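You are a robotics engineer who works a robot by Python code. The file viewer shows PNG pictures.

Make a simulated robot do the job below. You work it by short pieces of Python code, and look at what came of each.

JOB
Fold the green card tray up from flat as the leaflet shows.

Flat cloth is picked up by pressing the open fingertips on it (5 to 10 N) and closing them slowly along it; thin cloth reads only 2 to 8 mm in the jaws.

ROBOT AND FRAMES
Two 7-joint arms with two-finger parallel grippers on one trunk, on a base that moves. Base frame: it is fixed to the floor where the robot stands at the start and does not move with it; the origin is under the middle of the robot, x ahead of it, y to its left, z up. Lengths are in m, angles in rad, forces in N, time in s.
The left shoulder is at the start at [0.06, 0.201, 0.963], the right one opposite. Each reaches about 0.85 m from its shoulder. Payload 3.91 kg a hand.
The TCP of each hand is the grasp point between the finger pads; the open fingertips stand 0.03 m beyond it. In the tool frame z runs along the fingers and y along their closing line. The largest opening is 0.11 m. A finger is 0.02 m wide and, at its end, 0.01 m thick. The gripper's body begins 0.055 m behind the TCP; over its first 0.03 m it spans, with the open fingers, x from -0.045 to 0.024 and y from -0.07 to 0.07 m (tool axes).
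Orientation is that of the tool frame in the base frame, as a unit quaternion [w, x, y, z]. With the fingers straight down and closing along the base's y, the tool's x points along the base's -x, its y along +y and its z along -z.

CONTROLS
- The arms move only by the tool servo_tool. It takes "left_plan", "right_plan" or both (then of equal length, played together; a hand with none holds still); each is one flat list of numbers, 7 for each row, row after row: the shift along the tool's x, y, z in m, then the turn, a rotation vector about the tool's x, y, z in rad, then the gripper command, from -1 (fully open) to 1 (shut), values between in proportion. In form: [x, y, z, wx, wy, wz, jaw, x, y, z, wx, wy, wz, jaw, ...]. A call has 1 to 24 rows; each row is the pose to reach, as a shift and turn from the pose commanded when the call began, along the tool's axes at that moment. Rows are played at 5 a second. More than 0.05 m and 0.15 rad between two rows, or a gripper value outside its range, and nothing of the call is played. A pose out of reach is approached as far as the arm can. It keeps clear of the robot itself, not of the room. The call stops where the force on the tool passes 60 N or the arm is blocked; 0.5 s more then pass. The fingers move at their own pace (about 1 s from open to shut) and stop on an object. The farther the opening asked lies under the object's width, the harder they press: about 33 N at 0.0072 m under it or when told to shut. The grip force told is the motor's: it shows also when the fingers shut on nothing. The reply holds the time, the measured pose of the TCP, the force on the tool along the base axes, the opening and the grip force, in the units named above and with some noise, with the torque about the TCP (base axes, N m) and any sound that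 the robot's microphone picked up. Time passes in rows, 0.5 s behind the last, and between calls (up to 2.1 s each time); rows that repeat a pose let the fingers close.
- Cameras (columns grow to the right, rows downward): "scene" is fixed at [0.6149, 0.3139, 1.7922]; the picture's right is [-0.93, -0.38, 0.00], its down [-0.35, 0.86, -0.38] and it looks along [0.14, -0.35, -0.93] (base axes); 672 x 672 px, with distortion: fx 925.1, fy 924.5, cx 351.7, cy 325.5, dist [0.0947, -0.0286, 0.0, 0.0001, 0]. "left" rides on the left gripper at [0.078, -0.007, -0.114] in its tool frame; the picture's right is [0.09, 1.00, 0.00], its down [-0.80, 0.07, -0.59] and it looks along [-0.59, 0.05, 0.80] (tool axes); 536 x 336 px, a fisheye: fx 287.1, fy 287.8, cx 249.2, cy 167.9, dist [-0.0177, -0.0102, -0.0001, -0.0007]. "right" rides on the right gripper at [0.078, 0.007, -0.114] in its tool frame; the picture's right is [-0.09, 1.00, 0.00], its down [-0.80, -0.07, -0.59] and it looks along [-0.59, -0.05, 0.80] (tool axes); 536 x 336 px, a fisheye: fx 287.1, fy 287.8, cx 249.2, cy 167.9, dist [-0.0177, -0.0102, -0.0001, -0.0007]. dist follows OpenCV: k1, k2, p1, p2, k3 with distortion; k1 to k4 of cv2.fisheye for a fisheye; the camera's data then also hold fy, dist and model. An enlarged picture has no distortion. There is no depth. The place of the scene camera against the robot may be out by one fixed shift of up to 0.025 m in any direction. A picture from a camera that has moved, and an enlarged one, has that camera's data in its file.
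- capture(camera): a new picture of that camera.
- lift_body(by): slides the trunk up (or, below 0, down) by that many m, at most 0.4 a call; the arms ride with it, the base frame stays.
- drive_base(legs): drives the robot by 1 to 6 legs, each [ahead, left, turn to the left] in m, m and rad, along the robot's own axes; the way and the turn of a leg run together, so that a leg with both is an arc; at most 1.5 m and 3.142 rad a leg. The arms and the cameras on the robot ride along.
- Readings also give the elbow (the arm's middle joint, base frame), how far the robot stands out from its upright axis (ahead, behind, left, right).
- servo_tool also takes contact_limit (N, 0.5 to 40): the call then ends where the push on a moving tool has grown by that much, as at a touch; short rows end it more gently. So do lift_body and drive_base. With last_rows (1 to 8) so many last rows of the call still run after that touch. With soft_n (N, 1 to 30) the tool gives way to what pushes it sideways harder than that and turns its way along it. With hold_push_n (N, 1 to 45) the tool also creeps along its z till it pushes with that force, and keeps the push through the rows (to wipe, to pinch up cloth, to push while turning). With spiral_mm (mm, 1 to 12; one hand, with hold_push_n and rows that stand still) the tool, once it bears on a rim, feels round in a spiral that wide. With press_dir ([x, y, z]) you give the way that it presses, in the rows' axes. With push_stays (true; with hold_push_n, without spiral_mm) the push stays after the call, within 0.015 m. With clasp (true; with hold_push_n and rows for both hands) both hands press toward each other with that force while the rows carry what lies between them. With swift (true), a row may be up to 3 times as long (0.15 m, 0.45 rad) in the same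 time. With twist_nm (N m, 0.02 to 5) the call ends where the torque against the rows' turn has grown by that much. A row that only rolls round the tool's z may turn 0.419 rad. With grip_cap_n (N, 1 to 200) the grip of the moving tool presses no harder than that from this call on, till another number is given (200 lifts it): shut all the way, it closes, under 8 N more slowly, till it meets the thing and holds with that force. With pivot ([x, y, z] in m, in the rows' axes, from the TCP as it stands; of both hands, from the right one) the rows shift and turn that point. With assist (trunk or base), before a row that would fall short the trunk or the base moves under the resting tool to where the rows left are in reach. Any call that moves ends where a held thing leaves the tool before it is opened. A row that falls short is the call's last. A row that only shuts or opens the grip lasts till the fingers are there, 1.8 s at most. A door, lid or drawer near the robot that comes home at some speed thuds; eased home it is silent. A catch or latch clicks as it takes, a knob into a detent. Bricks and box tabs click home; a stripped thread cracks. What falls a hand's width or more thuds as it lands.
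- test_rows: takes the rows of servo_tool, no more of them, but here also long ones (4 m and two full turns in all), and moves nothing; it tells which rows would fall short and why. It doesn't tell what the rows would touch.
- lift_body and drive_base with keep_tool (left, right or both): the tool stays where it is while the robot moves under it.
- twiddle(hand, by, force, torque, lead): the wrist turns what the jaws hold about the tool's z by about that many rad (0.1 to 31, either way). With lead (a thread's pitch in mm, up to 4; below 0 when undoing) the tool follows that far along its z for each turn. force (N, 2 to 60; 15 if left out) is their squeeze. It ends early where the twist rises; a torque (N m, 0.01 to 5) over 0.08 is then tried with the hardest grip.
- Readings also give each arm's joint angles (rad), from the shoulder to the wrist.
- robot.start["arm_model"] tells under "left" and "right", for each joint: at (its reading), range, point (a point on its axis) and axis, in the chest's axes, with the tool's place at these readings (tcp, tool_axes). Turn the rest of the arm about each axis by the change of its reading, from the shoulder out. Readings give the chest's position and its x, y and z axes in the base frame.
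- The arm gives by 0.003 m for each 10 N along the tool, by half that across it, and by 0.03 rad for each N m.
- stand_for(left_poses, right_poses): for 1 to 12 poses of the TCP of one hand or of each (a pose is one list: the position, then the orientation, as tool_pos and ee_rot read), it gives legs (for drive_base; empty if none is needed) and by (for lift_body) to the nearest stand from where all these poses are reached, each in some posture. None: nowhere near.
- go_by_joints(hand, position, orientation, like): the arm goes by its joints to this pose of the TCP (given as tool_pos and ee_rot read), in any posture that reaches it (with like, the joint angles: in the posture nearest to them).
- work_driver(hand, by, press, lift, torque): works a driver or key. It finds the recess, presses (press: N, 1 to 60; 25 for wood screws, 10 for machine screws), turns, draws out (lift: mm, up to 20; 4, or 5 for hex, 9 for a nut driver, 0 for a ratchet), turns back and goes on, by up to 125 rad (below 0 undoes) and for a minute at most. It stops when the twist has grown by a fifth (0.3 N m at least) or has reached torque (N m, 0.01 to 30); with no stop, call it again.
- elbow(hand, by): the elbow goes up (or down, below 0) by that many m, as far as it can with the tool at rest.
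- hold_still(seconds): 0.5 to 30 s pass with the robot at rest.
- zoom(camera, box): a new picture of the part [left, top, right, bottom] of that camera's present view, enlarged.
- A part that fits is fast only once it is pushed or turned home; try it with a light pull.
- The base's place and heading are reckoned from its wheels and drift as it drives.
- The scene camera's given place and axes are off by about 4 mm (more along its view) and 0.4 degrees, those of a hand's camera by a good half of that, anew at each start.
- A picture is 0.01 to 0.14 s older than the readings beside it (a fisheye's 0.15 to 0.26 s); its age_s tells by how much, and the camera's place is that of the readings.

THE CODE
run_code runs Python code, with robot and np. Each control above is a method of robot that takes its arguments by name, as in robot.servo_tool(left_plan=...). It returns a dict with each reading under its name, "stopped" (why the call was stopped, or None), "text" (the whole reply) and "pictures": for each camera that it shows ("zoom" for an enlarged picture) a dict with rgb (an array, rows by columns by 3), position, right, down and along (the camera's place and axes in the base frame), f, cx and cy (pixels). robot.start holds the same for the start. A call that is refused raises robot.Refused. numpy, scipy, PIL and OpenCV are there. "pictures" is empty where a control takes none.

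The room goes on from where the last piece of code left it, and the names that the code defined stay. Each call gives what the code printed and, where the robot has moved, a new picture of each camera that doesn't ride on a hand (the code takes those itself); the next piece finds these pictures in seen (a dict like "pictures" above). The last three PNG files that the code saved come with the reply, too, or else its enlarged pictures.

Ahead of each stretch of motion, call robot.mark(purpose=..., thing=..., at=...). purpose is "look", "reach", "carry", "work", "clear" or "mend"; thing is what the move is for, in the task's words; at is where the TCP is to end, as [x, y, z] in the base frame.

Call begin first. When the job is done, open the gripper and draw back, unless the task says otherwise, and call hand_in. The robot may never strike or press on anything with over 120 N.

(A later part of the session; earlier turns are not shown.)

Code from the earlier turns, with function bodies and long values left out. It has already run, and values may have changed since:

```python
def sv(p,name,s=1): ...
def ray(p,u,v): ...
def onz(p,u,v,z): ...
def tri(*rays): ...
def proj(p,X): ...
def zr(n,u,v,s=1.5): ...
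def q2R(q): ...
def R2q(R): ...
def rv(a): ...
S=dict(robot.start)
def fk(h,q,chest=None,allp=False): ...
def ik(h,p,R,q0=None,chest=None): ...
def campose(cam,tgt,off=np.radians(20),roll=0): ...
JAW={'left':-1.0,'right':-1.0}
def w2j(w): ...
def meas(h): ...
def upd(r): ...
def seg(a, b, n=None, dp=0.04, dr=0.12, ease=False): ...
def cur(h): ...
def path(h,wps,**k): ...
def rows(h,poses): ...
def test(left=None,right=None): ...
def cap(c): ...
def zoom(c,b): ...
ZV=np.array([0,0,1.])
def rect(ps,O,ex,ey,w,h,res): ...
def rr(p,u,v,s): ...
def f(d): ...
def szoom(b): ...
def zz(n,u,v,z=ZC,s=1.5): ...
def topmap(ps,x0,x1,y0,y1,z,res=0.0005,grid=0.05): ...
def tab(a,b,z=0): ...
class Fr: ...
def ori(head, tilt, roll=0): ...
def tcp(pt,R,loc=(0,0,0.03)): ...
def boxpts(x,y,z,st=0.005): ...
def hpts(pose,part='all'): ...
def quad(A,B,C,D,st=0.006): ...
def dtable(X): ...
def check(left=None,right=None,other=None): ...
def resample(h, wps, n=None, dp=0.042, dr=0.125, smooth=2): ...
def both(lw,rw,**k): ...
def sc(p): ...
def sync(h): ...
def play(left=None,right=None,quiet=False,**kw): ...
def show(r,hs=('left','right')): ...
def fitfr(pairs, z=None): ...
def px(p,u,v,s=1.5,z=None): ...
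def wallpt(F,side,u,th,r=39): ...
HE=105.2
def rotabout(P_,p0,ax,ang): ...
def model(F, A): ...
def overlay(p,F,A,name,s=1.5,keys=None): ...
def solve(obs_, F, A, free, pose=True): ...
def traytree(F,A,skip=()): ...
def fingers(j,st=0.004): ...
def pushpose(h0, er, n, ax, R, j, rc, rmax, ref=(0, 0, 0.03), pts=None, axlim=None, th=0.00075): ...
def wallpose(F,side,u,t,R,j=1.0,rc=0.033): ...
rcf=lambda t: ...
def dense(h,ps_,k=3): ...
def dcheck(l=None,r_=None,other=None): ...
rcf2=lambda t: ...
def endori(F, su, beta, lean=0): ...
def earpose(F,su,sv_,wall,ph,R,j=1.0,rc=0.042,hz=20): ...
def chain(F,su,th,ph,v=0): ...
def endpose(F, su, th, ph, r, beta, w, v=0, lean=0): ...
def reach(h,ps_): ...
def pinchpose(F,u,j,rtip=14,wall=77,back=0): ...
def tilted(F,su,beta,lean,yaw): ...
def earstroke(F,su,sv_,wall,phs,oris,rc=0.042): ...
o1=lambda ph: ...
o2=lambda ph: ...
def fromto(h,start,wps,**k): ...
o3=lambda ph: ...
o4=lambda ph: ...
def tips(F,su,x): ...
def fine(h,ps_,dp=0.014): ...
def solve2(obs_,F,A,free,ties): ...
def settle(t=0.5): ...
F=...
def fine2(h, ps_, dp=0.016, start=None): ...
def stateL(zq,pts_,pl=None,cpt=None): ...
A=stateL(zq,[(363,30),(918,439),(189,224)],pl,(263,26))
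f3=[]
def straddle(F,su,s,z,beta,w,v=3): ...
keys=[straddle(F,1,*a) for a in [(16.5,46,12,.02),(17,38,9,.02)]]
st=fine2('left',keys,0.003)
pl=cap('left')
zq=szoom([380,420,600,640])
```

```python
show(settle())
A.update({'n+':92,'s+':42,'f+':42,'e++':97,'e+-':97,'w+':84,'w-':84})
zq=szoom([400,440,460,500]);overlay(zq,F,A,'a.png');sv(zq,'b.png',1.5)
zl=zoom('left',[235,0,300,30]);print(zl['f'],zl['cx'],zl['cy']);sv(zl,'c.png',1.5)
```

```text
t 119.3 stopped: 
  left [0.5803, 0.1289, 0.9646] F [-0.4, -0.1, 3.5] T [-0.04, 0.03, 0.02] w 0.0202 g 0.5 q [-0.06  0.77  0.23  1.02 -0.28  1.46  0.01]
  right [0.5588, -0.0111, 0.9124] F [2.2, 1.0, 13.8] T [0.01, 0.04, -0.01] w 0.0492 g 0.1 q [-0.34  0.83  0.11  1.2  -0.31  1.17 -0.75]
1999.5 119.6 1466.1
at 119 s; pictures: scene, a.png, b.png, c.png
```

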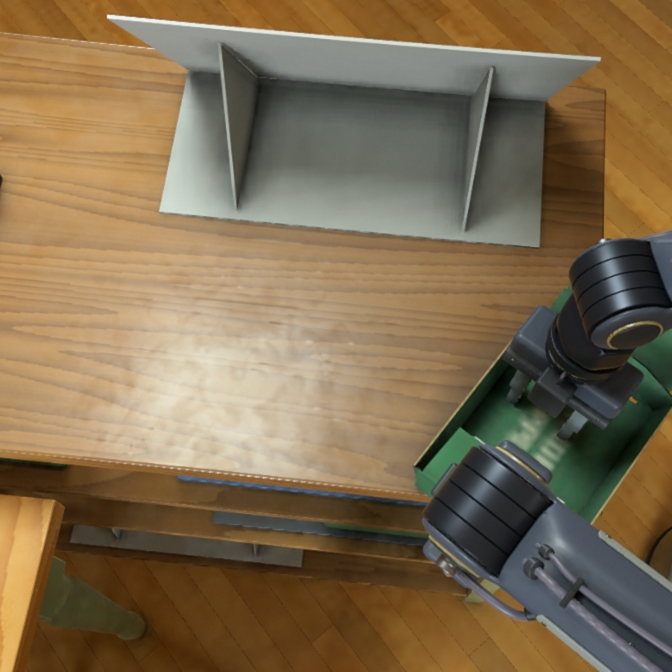

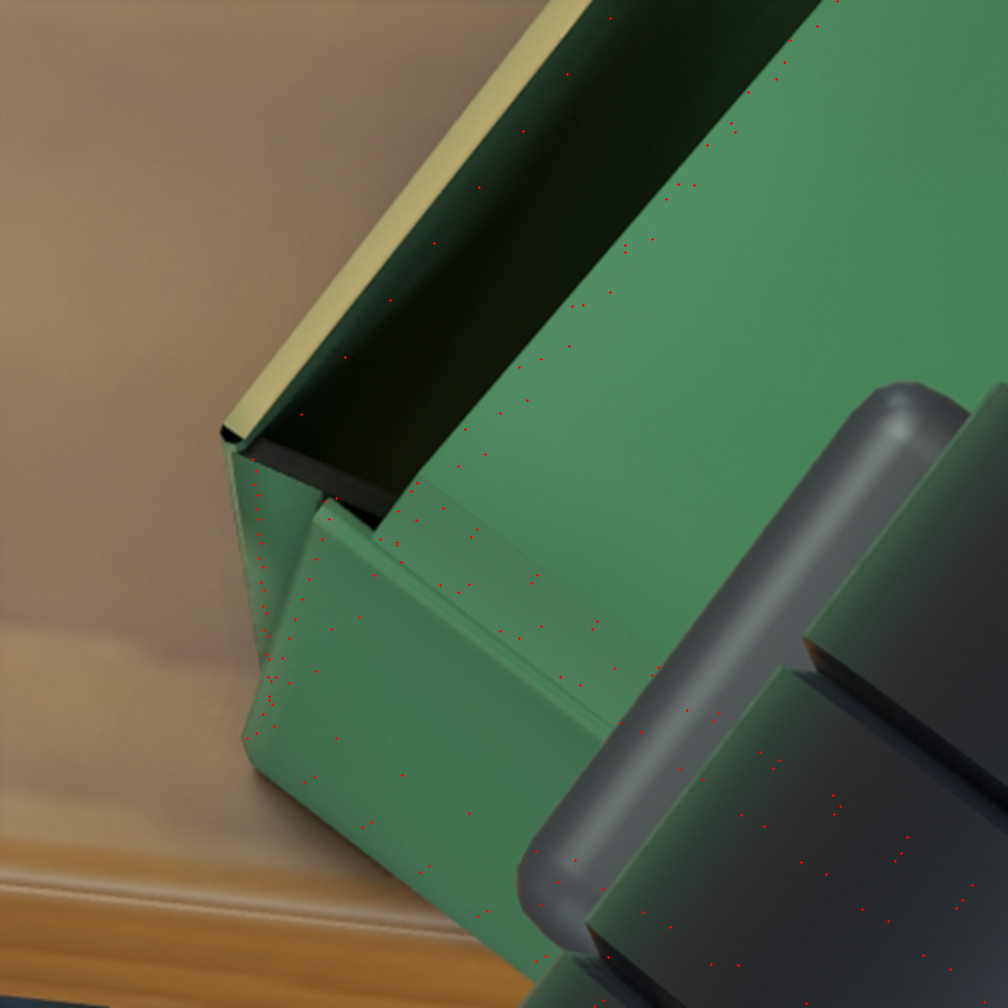

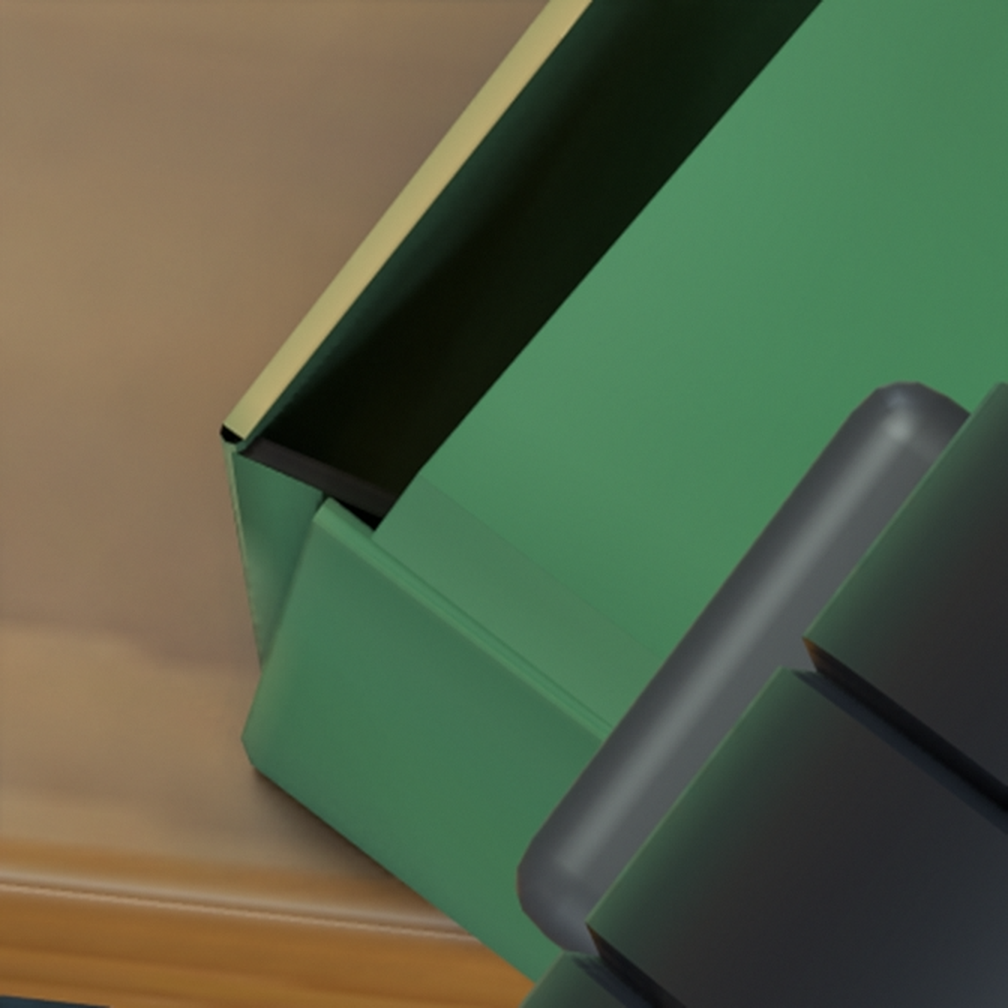

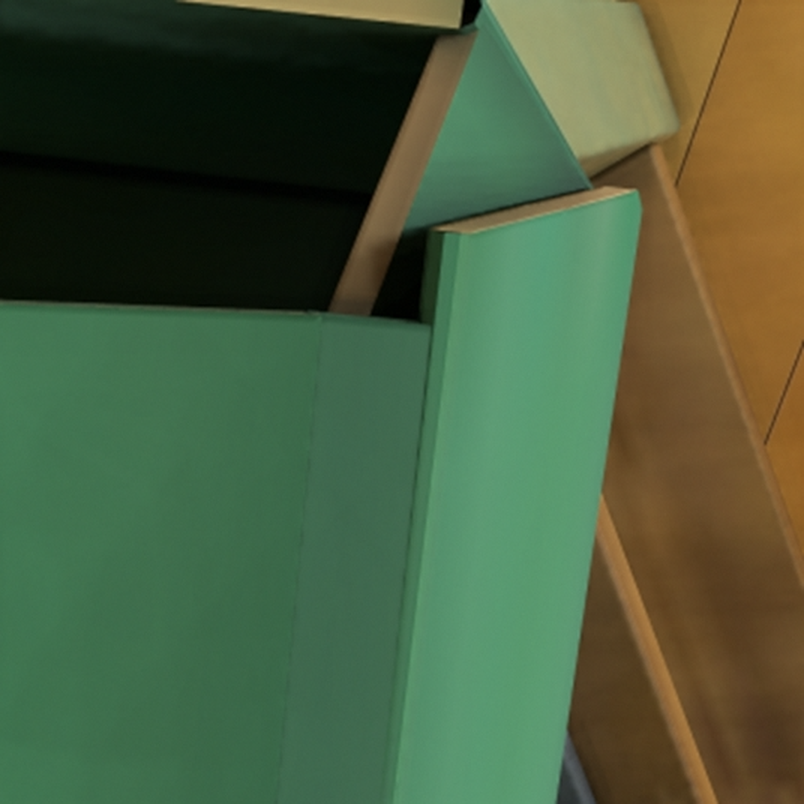

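```python
p_,R_c,_=cur('left')
st=[(p_+[0,0,0.001],R_c,w2j(0.042))]*3+[straddle(F,1,*a) for a in [(30,62,17,.042),(33,64.5,22,.042),(35,66,25,.042),(33,65.3,25,.042),(31.5,64.8,25,.042)]]
robot.mark(purpose='mend',thing='left inner flap of the tray',at=[float(x) for x in st[-1][0]])
r=play(left=st+[st[-1]]*3)
print(tips(F,1,(*meas('left'),JAW['left'])))
A.update({'n+':87,'s+':45,'f+':25,'e++':92,'e+-':92,'w+':78,'w-':78})
zq=szoom([380,420,600,640]);overlay(zq,F,A,'a.png')
sv(szoom([400,440,460,500]),'b.png',1.5)
pl=cap('left');overlay(pl,F,A,'c.png',2)
```

```text
t 121.5 stopped: 
  left [0.5797, 0.127, 0.9642] F [0.0, -0.2, 0.7] T [-0.07, 0.01, 0.0] w 0.0424 g 0.4 q [ 0.04  0.8   0.3   0.97 -0.12  1.5  -0.06]
  right [0.5588, -0.0111, 0.9124] F [2.8, 0.4, 14.1] T [-0.03, 0.04, -0.01] w 0.0492 g 0.1 q [-0.34  0.83  0.11  1.2  -0.31  1.17 -0.75]
[[33.3, 64.5], [-4.7, 46.6]]
at 122 s; pictures: scene, a.png, b.png, c.png
```

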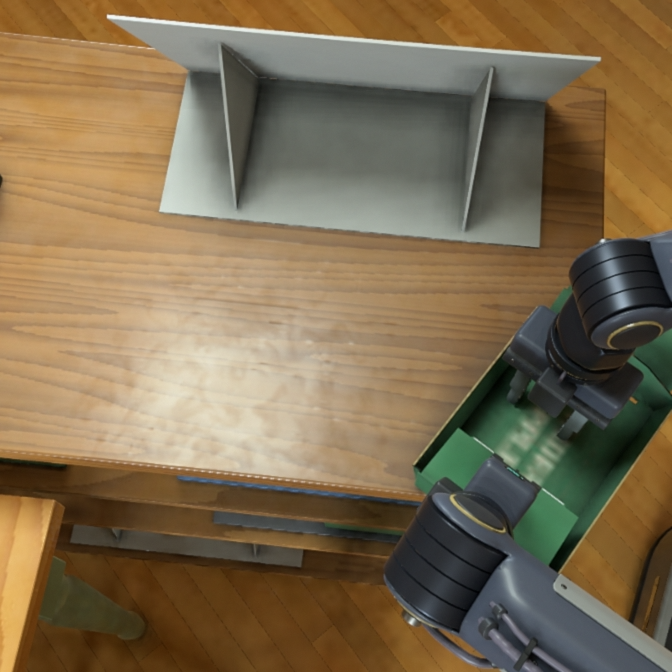

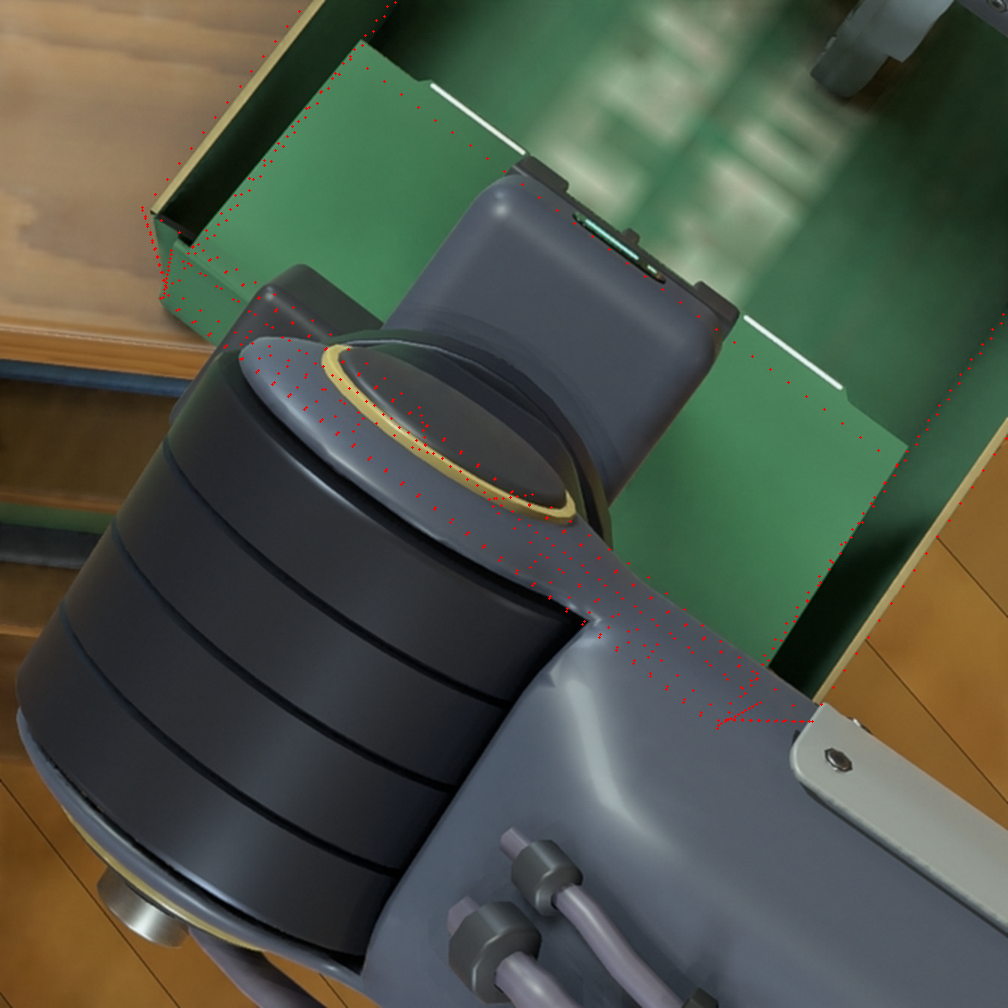

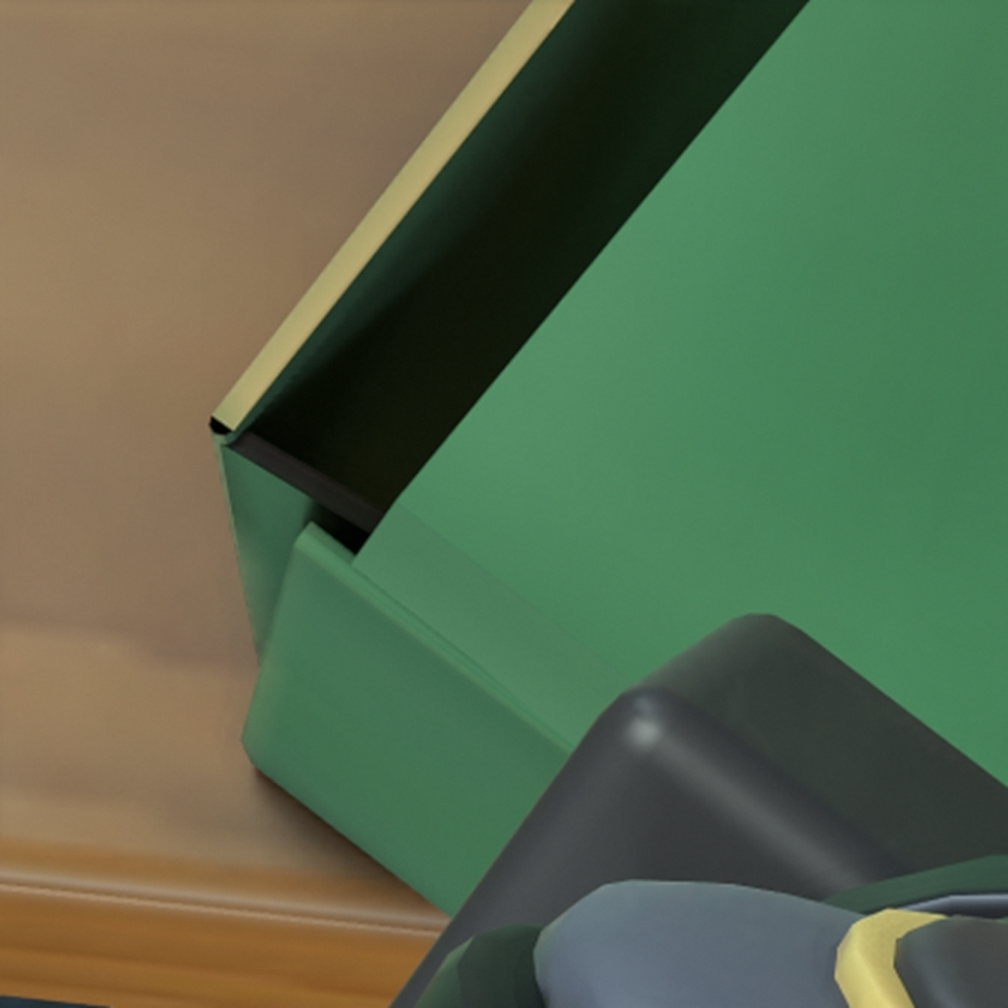

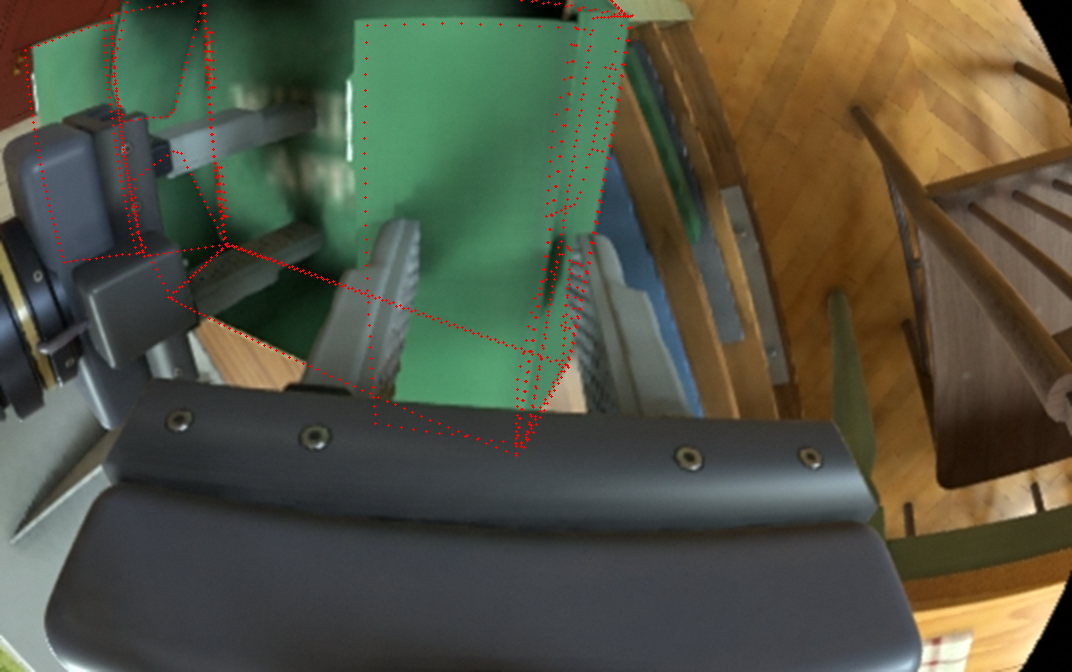

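```python
zl=zoom('left',[255,0,320,30]);sv(zl,'b.png',1.5)
keys=[straddle(F,1,*a) for a in [(34.3,56,24,.042),(35.2,47,21,.042),(36,37,18,.042)]]
for k in keys: print(tips(F,1,k))
st=fine2('left',keys,0.005)
robot.mark(purpose='work',thing='left inner flap of the tray',at=[float(x) for x in keys[-1][0]])
r=play(left=st+[st[-1]]*3,contact_limit=10)
print(tips(F,1,(*meas('left'),JAW['left'])))
A.update({'n+':88,'s+':75,'f+':42,'e++':92,'e+-':92,'w+':86,'w-':86})
zq=szoom([380,420,600,640]);overlay(zq,F,A,'a.png')
pl=cap('left');overlay(pl,F,A,'c.png',2)
```

```text
[[34.3, 56.0], [-4.1, 38.9]]
[[35.2, 47.0], [-4.0, 31.9]]
[[36.0, 37.0], [-3.9, 24.0]]
  off left [ 0.001   0.0007 -0.0028] 0.006
t 123.5 stopped: 
  left [0.5793, 0.1227, 0.9377] F [0.0, -1.6, 0.7] T [-0.07, 0.03, 0.0] w 0.0427 g 0.0 q [-0.01  0.8   0.26  1.05 -0.21  1.41 -0.03]
  right [0.5587, -0.0111, 0.9124] F [3.9, 0.3, 12.6] T [0.0, 0.04, -0.06] w 0.0492 g 0.1 q [-0.34  0.83  0.11  1.21 -0.31  1.17 -0.75]
[[35.1, 34.3], [-4.8, 21.1]]
at 124 s; pictures: scene, b.png, a.png, c.png
```

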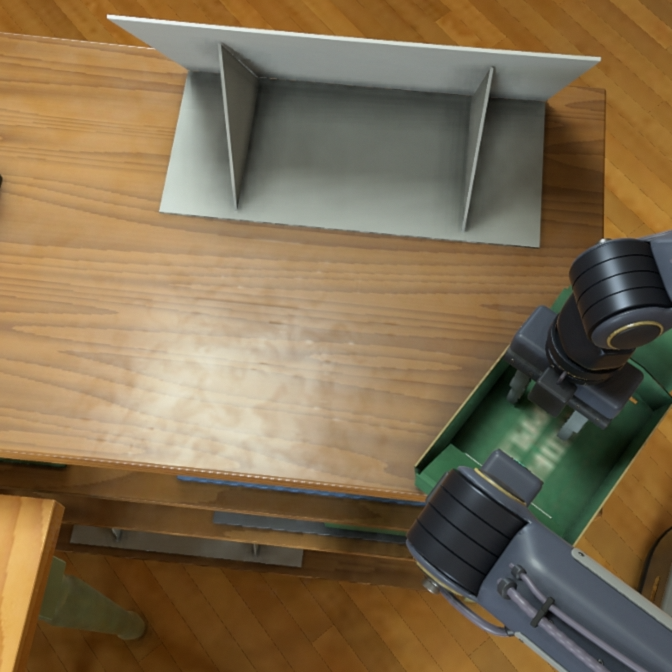

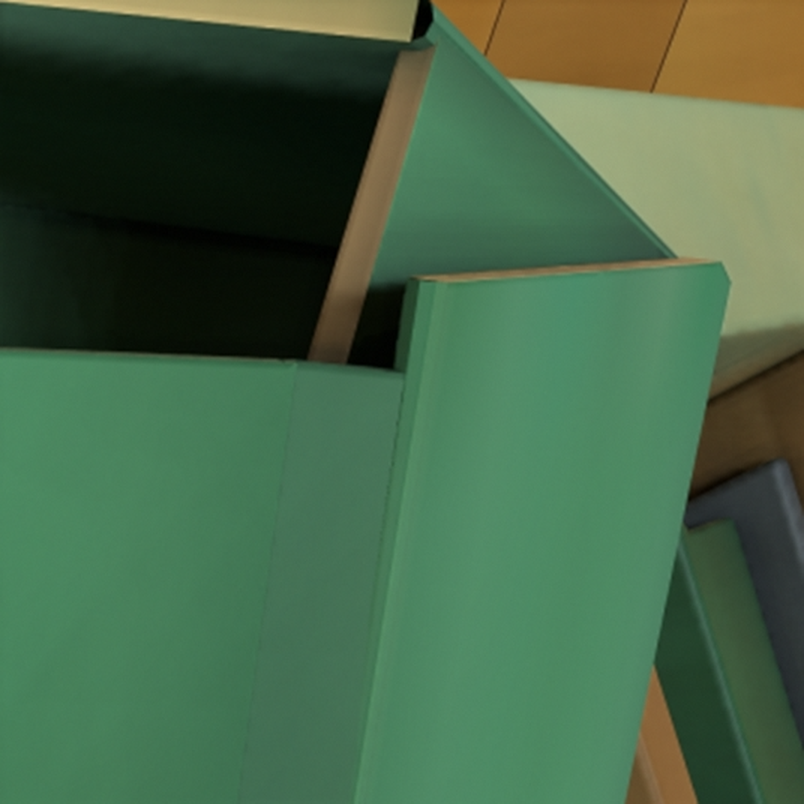

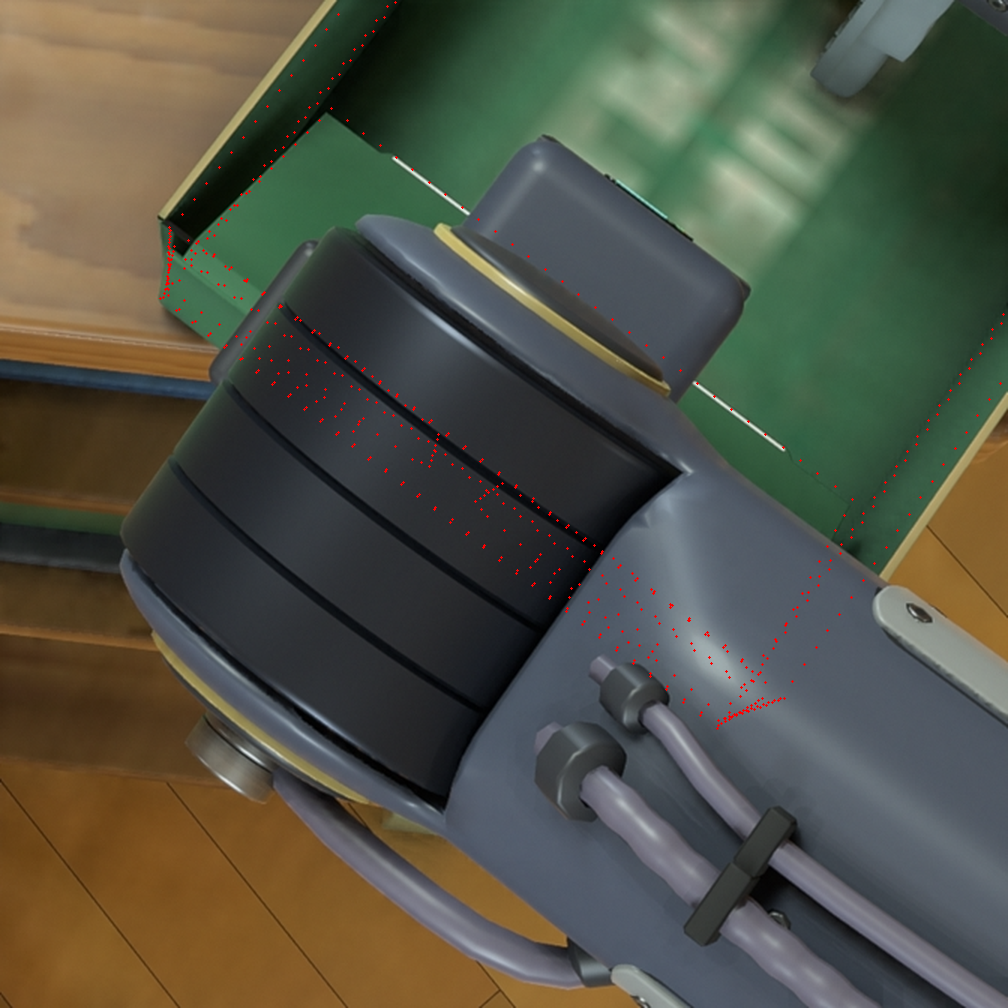

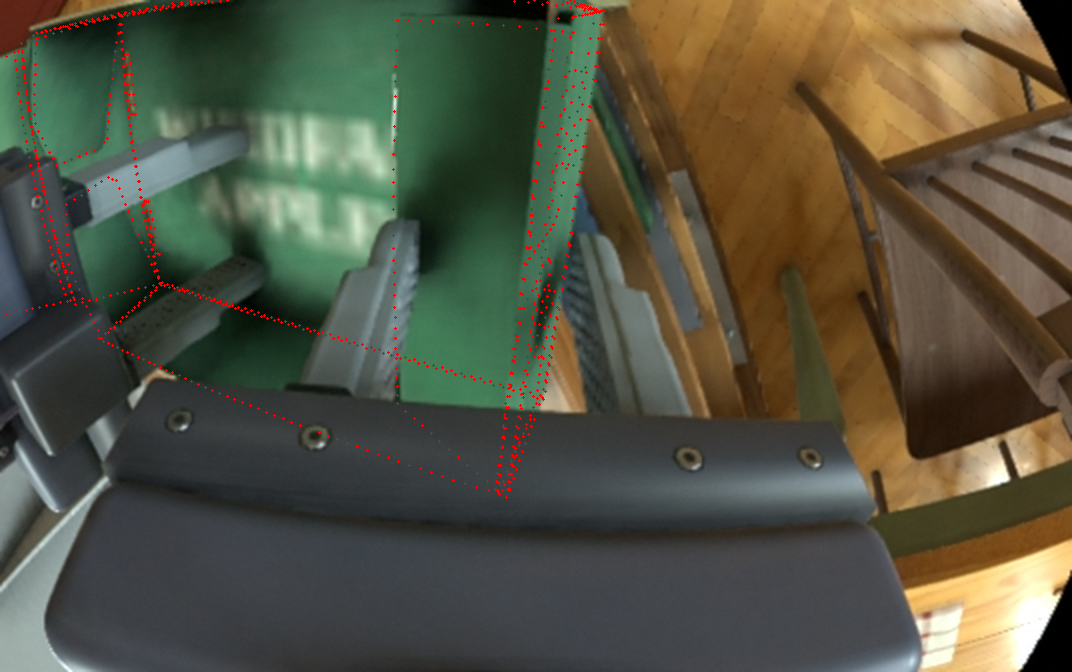

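```python
keys=[straddle(F,1,*a) for a in [(28.5,29,13,.032),(19.5,21,7,.022),(11,14,2,.013)]]
st=[];a=cur('left')
for b in keys:
    m=seg(a,b,n=2);st+=[(m[0][0],m[0][1],b[2]),b,b];a=b
check(st,None)
robot.mark(purpose='work',thing='left inner flap of the tray',at=[float(x) for x in keys[-1][0]])
r=play(left=st+[st[-1]]*2)
print(tips(F,1,(*meas('left'),JAW['left'])))
A.update({'n+':89,'s+':88,'f+':84,'e++':90,'e+-':90,'w+':86,'w-':86})
zq=szoom([380,420,600,640]);overlay(zq,F,A,'a.png')
pl=cap('left');sv(pl,'c.png',2)
```

```text
9 rows {'hands': (0.0318, 8), 'L stand': (0.2573, 8), 'L body-table': (0.1003, 8), 'L fing-table': (0.017, 8)}
  off left [ 0.0012 -0.0009  0.0019] 0.005
t 125.8 stopped: 
  left [0.5804, 0.1242, 0.9272] F [-1.0, -0.4, 1.1] T [-0.01, 0.02, 0.06] w 0.0132 g 0.5 q [-0.16  0.79  0.14  1.12 -0.42  1.35  0.1 ]
  right [0.5586, -0.0112, 0.9124] F [2.9, 1.2, 12.8] T [0.01, 0.06, 0.0] w 0.0495 g 0.0 q [-0.34  0.83  0.11  1.21 -0.31  1.17 -0.75]
[[11.5, 15.9], [-1.5, 15.5]]
at 126 s; pictures: scene, a.png, c.png
```

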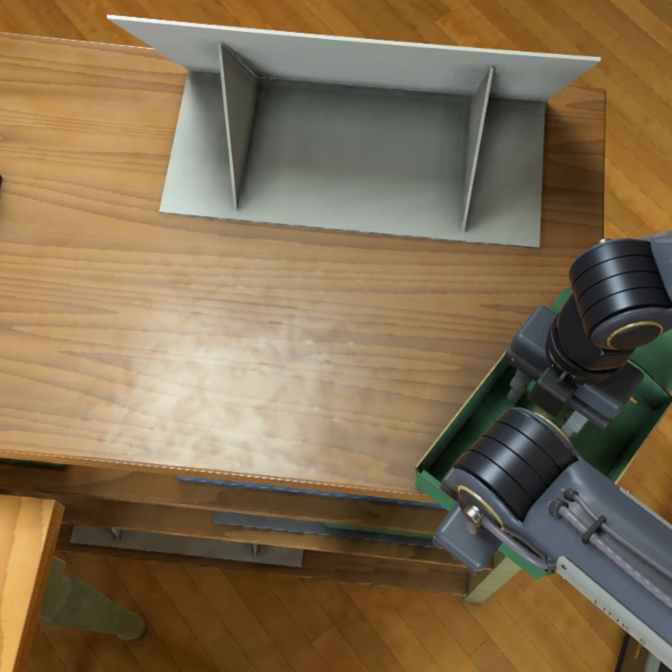

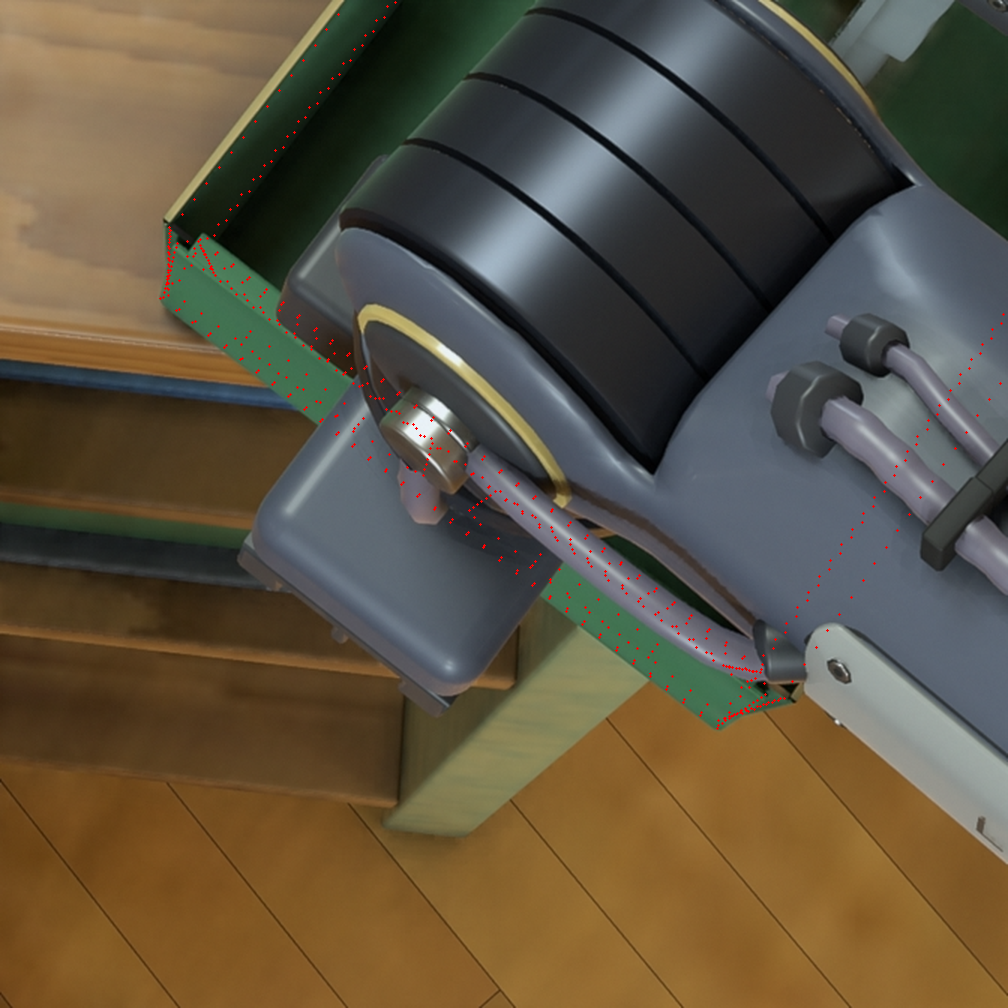

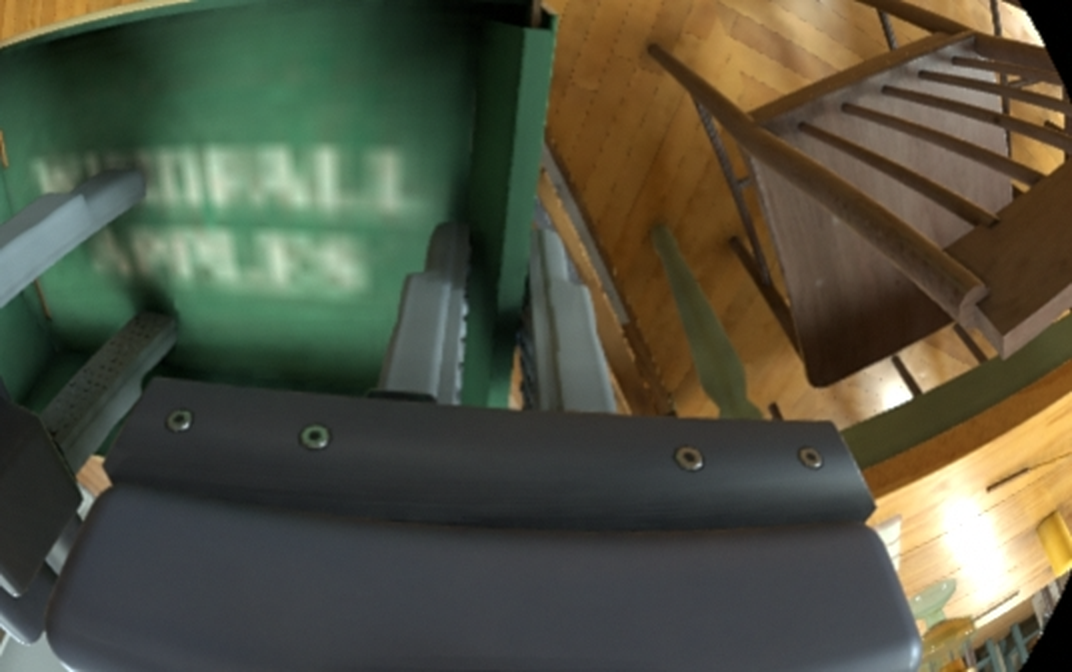

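```python
b=straddle(F,1,2.7,9,0,0.0)
robot.mark(purpose='work',thing='tabs of the left inner flap',at=[float(x) for x in b[0]])
r=play(left=[b]*7,grip_cap_n=22)
print([k for k in r if k not in robot.start]); print(r['text'][-400:])
print(tips(F,1,(*meas('left'),w2j(r['left_width']))))
pl=cap('left');sv(pl,'c.png',2)
sv(zoom('left',[205,0,305,110]),'b.png',1.5)
```

```text
t 126.7 stopped: stopped in row 3 (left hand): the held thing left the tool; the commanded pose is now the measured one
  left [0.5777, 0.128, 0.9212] F [-0.2, 2.1, 0.2] T [-0.09, -0.14, 0.01] w 0.0058 g 25.8 q [-0.18  0.79  0.13  1.15 -0.44  1.33  0.12]
  right [0.5584, -0.0113, 0.9124] F [3.2, 0.7, 11.8] T [-0.02, 0.07, -0.04] w 0.0495 g 0.0 q [-0.34  0.83  0.11  1.21 -0.31  1.17 -0.75]
['left_mean force', 'right_mean force', 'right_still pressing with', "left joints allow a turn about the tool's z of", 'stopped in row 3 (left hand)']
bout the tool's z of: [3.316, -3.491]
trunk travel left (down, up): [-0.407, 0.183]
robot x, y, heading: [-0.0011, 0.0015, -0.004]
stands out: [0.626, 0.287, 0.317, 0.291]
chest position: [0.0029, 0.0008, 0.9626]
chest axes: [[1.0, 0.0002, -0.0022], [-0.0002, 1.0, -0.0005], [0.0022, 0.0005, 1.0]]
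stopped in row 3 (left hand): the held thing left the tool; the commanded pose is now the measured one
[[3.9, 9.7], [-1.9, 9.7]]
at 127 s; pictures: scene, c.png, b.png
```

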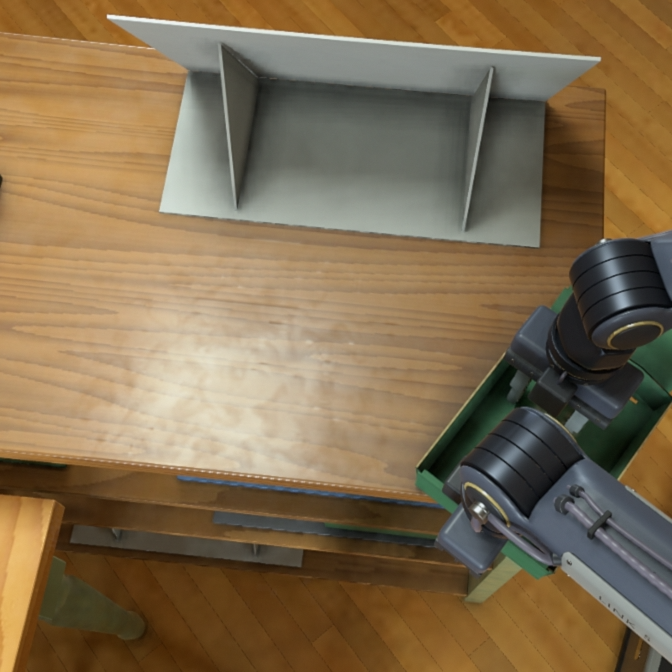

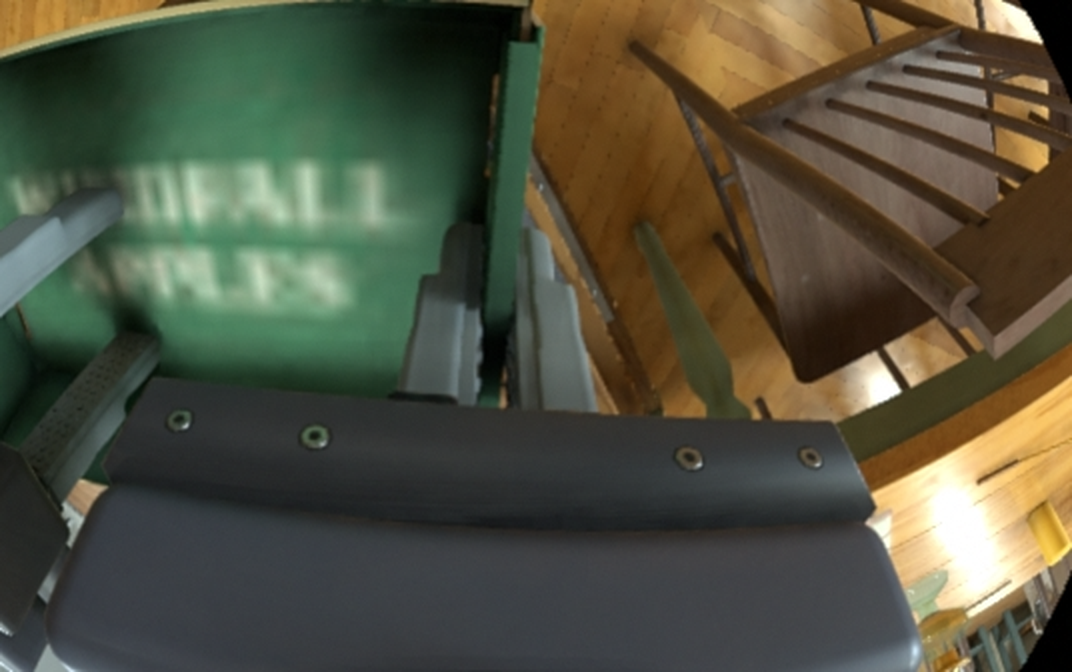

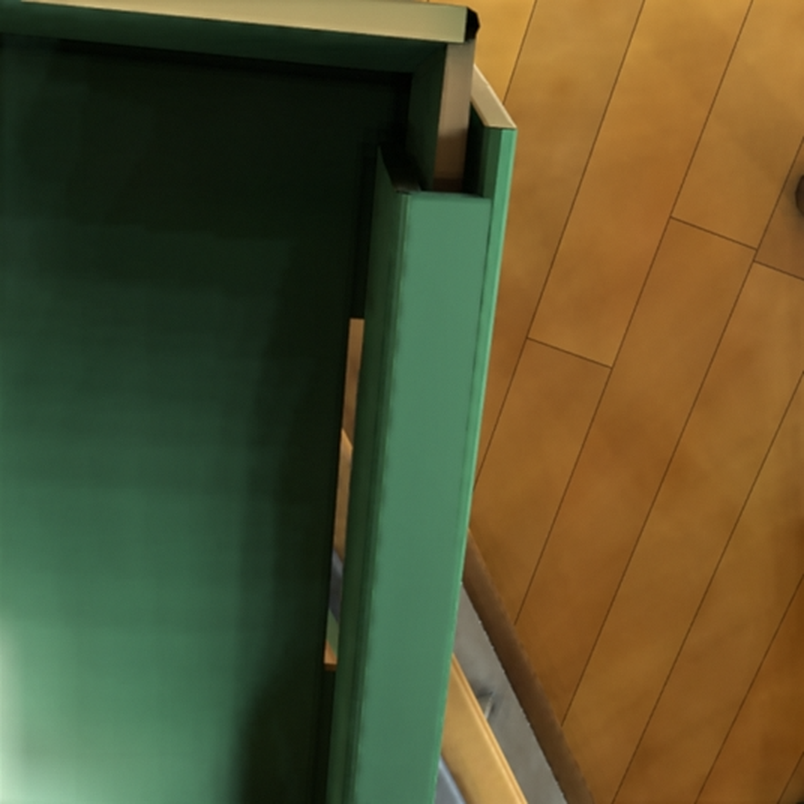

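```python
print(r['text'][:900])
r=settle();show(r)
p_,R_c,_=cur('left')
robot.mark(purpose='clear',thing='left end wall of the tray',at=[float(x) for x in p_])
b=straddle(F,1,13,10,0,0.024)
r=play(left=[b]*4)
print(r['text'][-300:])
pl=cap('left');sv(pl,'c.png',2)
sv(zoom('left',[205,0,305,110]),'b.png',1.5)
```

```text
t: 126.7
left_tool_pos: [0.5777, 0.128, 0.9212]
left_ee_rot: [0.001, 0.14, 0.99, 0.002]
left_contact_force: [-0.2, 2.1, 0.2]
left_mean force: [-1.06, -0.71, 1.13]
left_wrist_torque: [-0.09, -0.14, 0.01]
left_width: 0.0058
left_finger_force: 25.8
left_joint angles: [-0.176, 0.787, 0.126, 1.148, -0.443, 1.332, 0.119]
left_elbow: [0.294, 0.2426, 1.1987]
right_tool_pos: [0.5584, -0.0113, 0.9124]
right_ee_rot: [0.061, -0.6, 0.796, 0.043]
right_contact_force: [3.2, 0.7, 11.8]
right_mean force: [4.28, 2.46, 11.79]
right_still pressing with: 13
right_wrist_torque: [-0.02, 0.07, -0.04]
right_width: 0.0495
right_finger_force: 0.0
right_joint angles: [-0.339, 0.829, 0.108, 1.208, -0.314, 1.169, -0.754]
right_elbow: [0.2954, -0.2032, 1.2069]
left joints allow a turn about the tool's z of: [3.316, -3.491]
trunk travel left (down, up): [-0.407, 0.183]
robot x, y, heading: [-0.0011, 0.0015, -0.004]
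sta
t 127.2 stopped: 
  left [0.5778, 0.1279, 0.9212] F [-0.4, 2.8, -0.5] T [-0.05, -0.08, -0.06] w 0.0058 g 19.6 q [-0.18  0.79  0.13  1.15 -0.44  1.33  0.12]
  right [0.5585, -0.0113, 0.9124] F [3.4, 1.9, 12.3] T [-0.02, 0.04, -0.04] w 0.0495 g 0.1 q [-0.34  0.83  0.11  1.21 -0.31  1.17 -0.75]
t 128.7 stopped: 
  left [0.581, 0.127, 0.9223] F [-0.8, -0.1, 0.5] T [0.0, 0.0, 0.01] w 0.0241 g 0.2 q [-0.17  0.79  0.13  1.13 -0.44  1.33  0.1 ]
  right [0.5585, -0.0113, 0.9124] F [0.3, 1.2, 13.9] T [-0.07, 0.08, -0.02] w 0.0495 g 0.1 q [-0.34  0.83  0.11  1.2  -0.31  1.17 -0.75]
w a turn about the tool's z of: [3.316, -3.491]
trunk travel left (down, up): [-0.407, 0.183]
robot x, y, heading: [-0.0011, 0.0015, -0.004]
stands out: [0.629, 0.287, 0.318, 0.291]
chest position: [0.0013, 0.0004, 0.9634]
chest axes: [[1.0, 0.0, -0.0017], [0.0, 1.0, -0.0002], [0.0017, 0.0002, 1.0]]
at 129 s; pictures: scene, c.png, b.png
```

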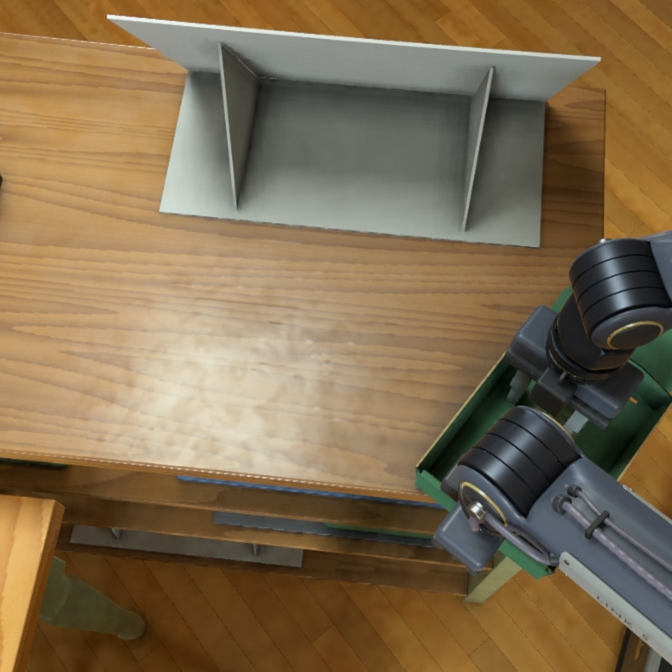

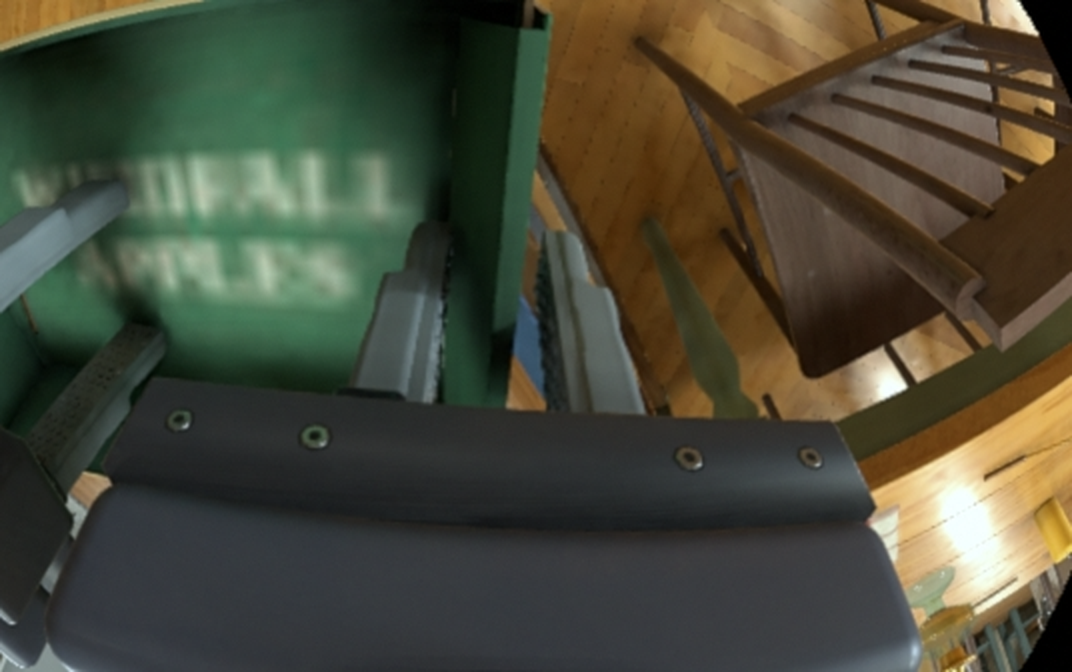

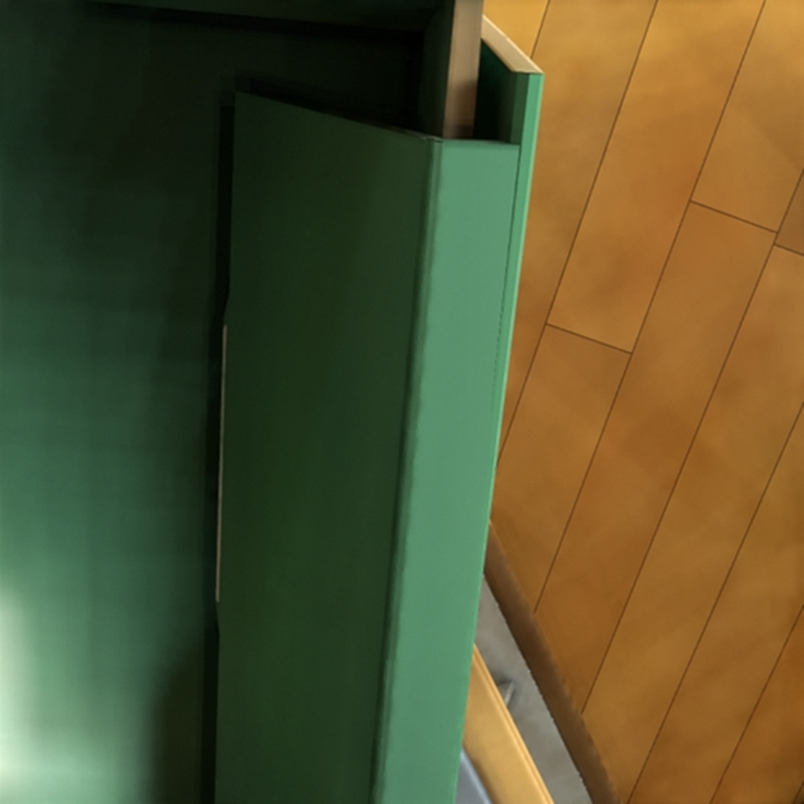

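```python
def snd(r):
    std=set(robot.start.keys())
    print('extra:',{k:v for k,v in r.items() if k not in std and 'joints allow' not in k})
b=straddle(F,1,4.6,15,0,0.0)
robot.mark(purpose='mend',thing='tabs of the left inner flap',at=[float(x) for x in b[0]])
print(tips(F,1,b))
b=(tcp(F(HE-2.0,3,15),b[1]),b[1],1.0)
r=play(left=[b]*7,grip_cap_n=25);snd(r)
if r['stopped']: show(settle())
z0=zoom('left',[225,10,285,110]);sv(z0,'a.png',1.5)
print(tips(F,1,(*meas('left'),w2j(S['left_width']))))
p_,R_c,_=cur('left')
r=play(left=[(p_-ZV*0.0015*i,R_c,1.0) for i in range(1,9)]+[(p_-ZV*0.012,R_c,1.0)]*2);snd(r)
print(tips(F,1,(*meas('left'),w2j(S['left_width']))))
z1=zoom('left',[225,10,285,110]);sv(z1,'b.png',1.5)
```

```text
[[4.6, 15.0], [4.6, 15.0]]
t 130.4 stopped: 
  left [0.5795, 0.1275, 0.9259] F [0.4, 0.8, -0.5] T [0.0, 0.21, 0.03] w 0.0056 g 29.5 q [-0.18  0.79  0.13  1.13 -0.44  1.35  0.11]
  right [0.5584, -0.0113, 0.9124] F [0.8, 0.2, 13.1] T [-0.02, 0.05, 0.02] w 0.0495 g 0.1 q [-0.34  0.83  0.11  1.21 -0.31  1.17 -0.75]
extra: {'left_mean force': [0.69, 0.29, -0.2], 'right_mean force': [0.45, 0.3, 13.15], 'right_still pressing with': 13}
[[3.9, 14.4], [-1.7, 14.4]]
  off left [-0.0002 -0.0002  0.0118] 0.007
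t 132.4 stopped: 
  left [0.5793, 0.1273, 0.9257] F [-1.9, 2.2, 23.1] T [0.13, 0.22, 0.05] w 0.0056 g 29.2 q [-0.18  0.79  0.12  1.13 -0.44  1.34  0.12]
  right [0.557, -0.0104, 0.9123] F [0.6, 0.3, 12.5] T [-0.02, 0.06, 0.01] w 0.0495 g 0.1 q [-0.34  0.83  0.11  1.2  -0.31  1.17 -0.76]
extra: {'left_mean force': [-0.96, 1.79, 23.85], 'right_mean force': [1.53, 0.49, 11.82], 'right_still pressing with': 13}
[[4.0, 14.2], [-1.6, 14.2]]
at 132 s; pictures: scene, a.png, b.png
```

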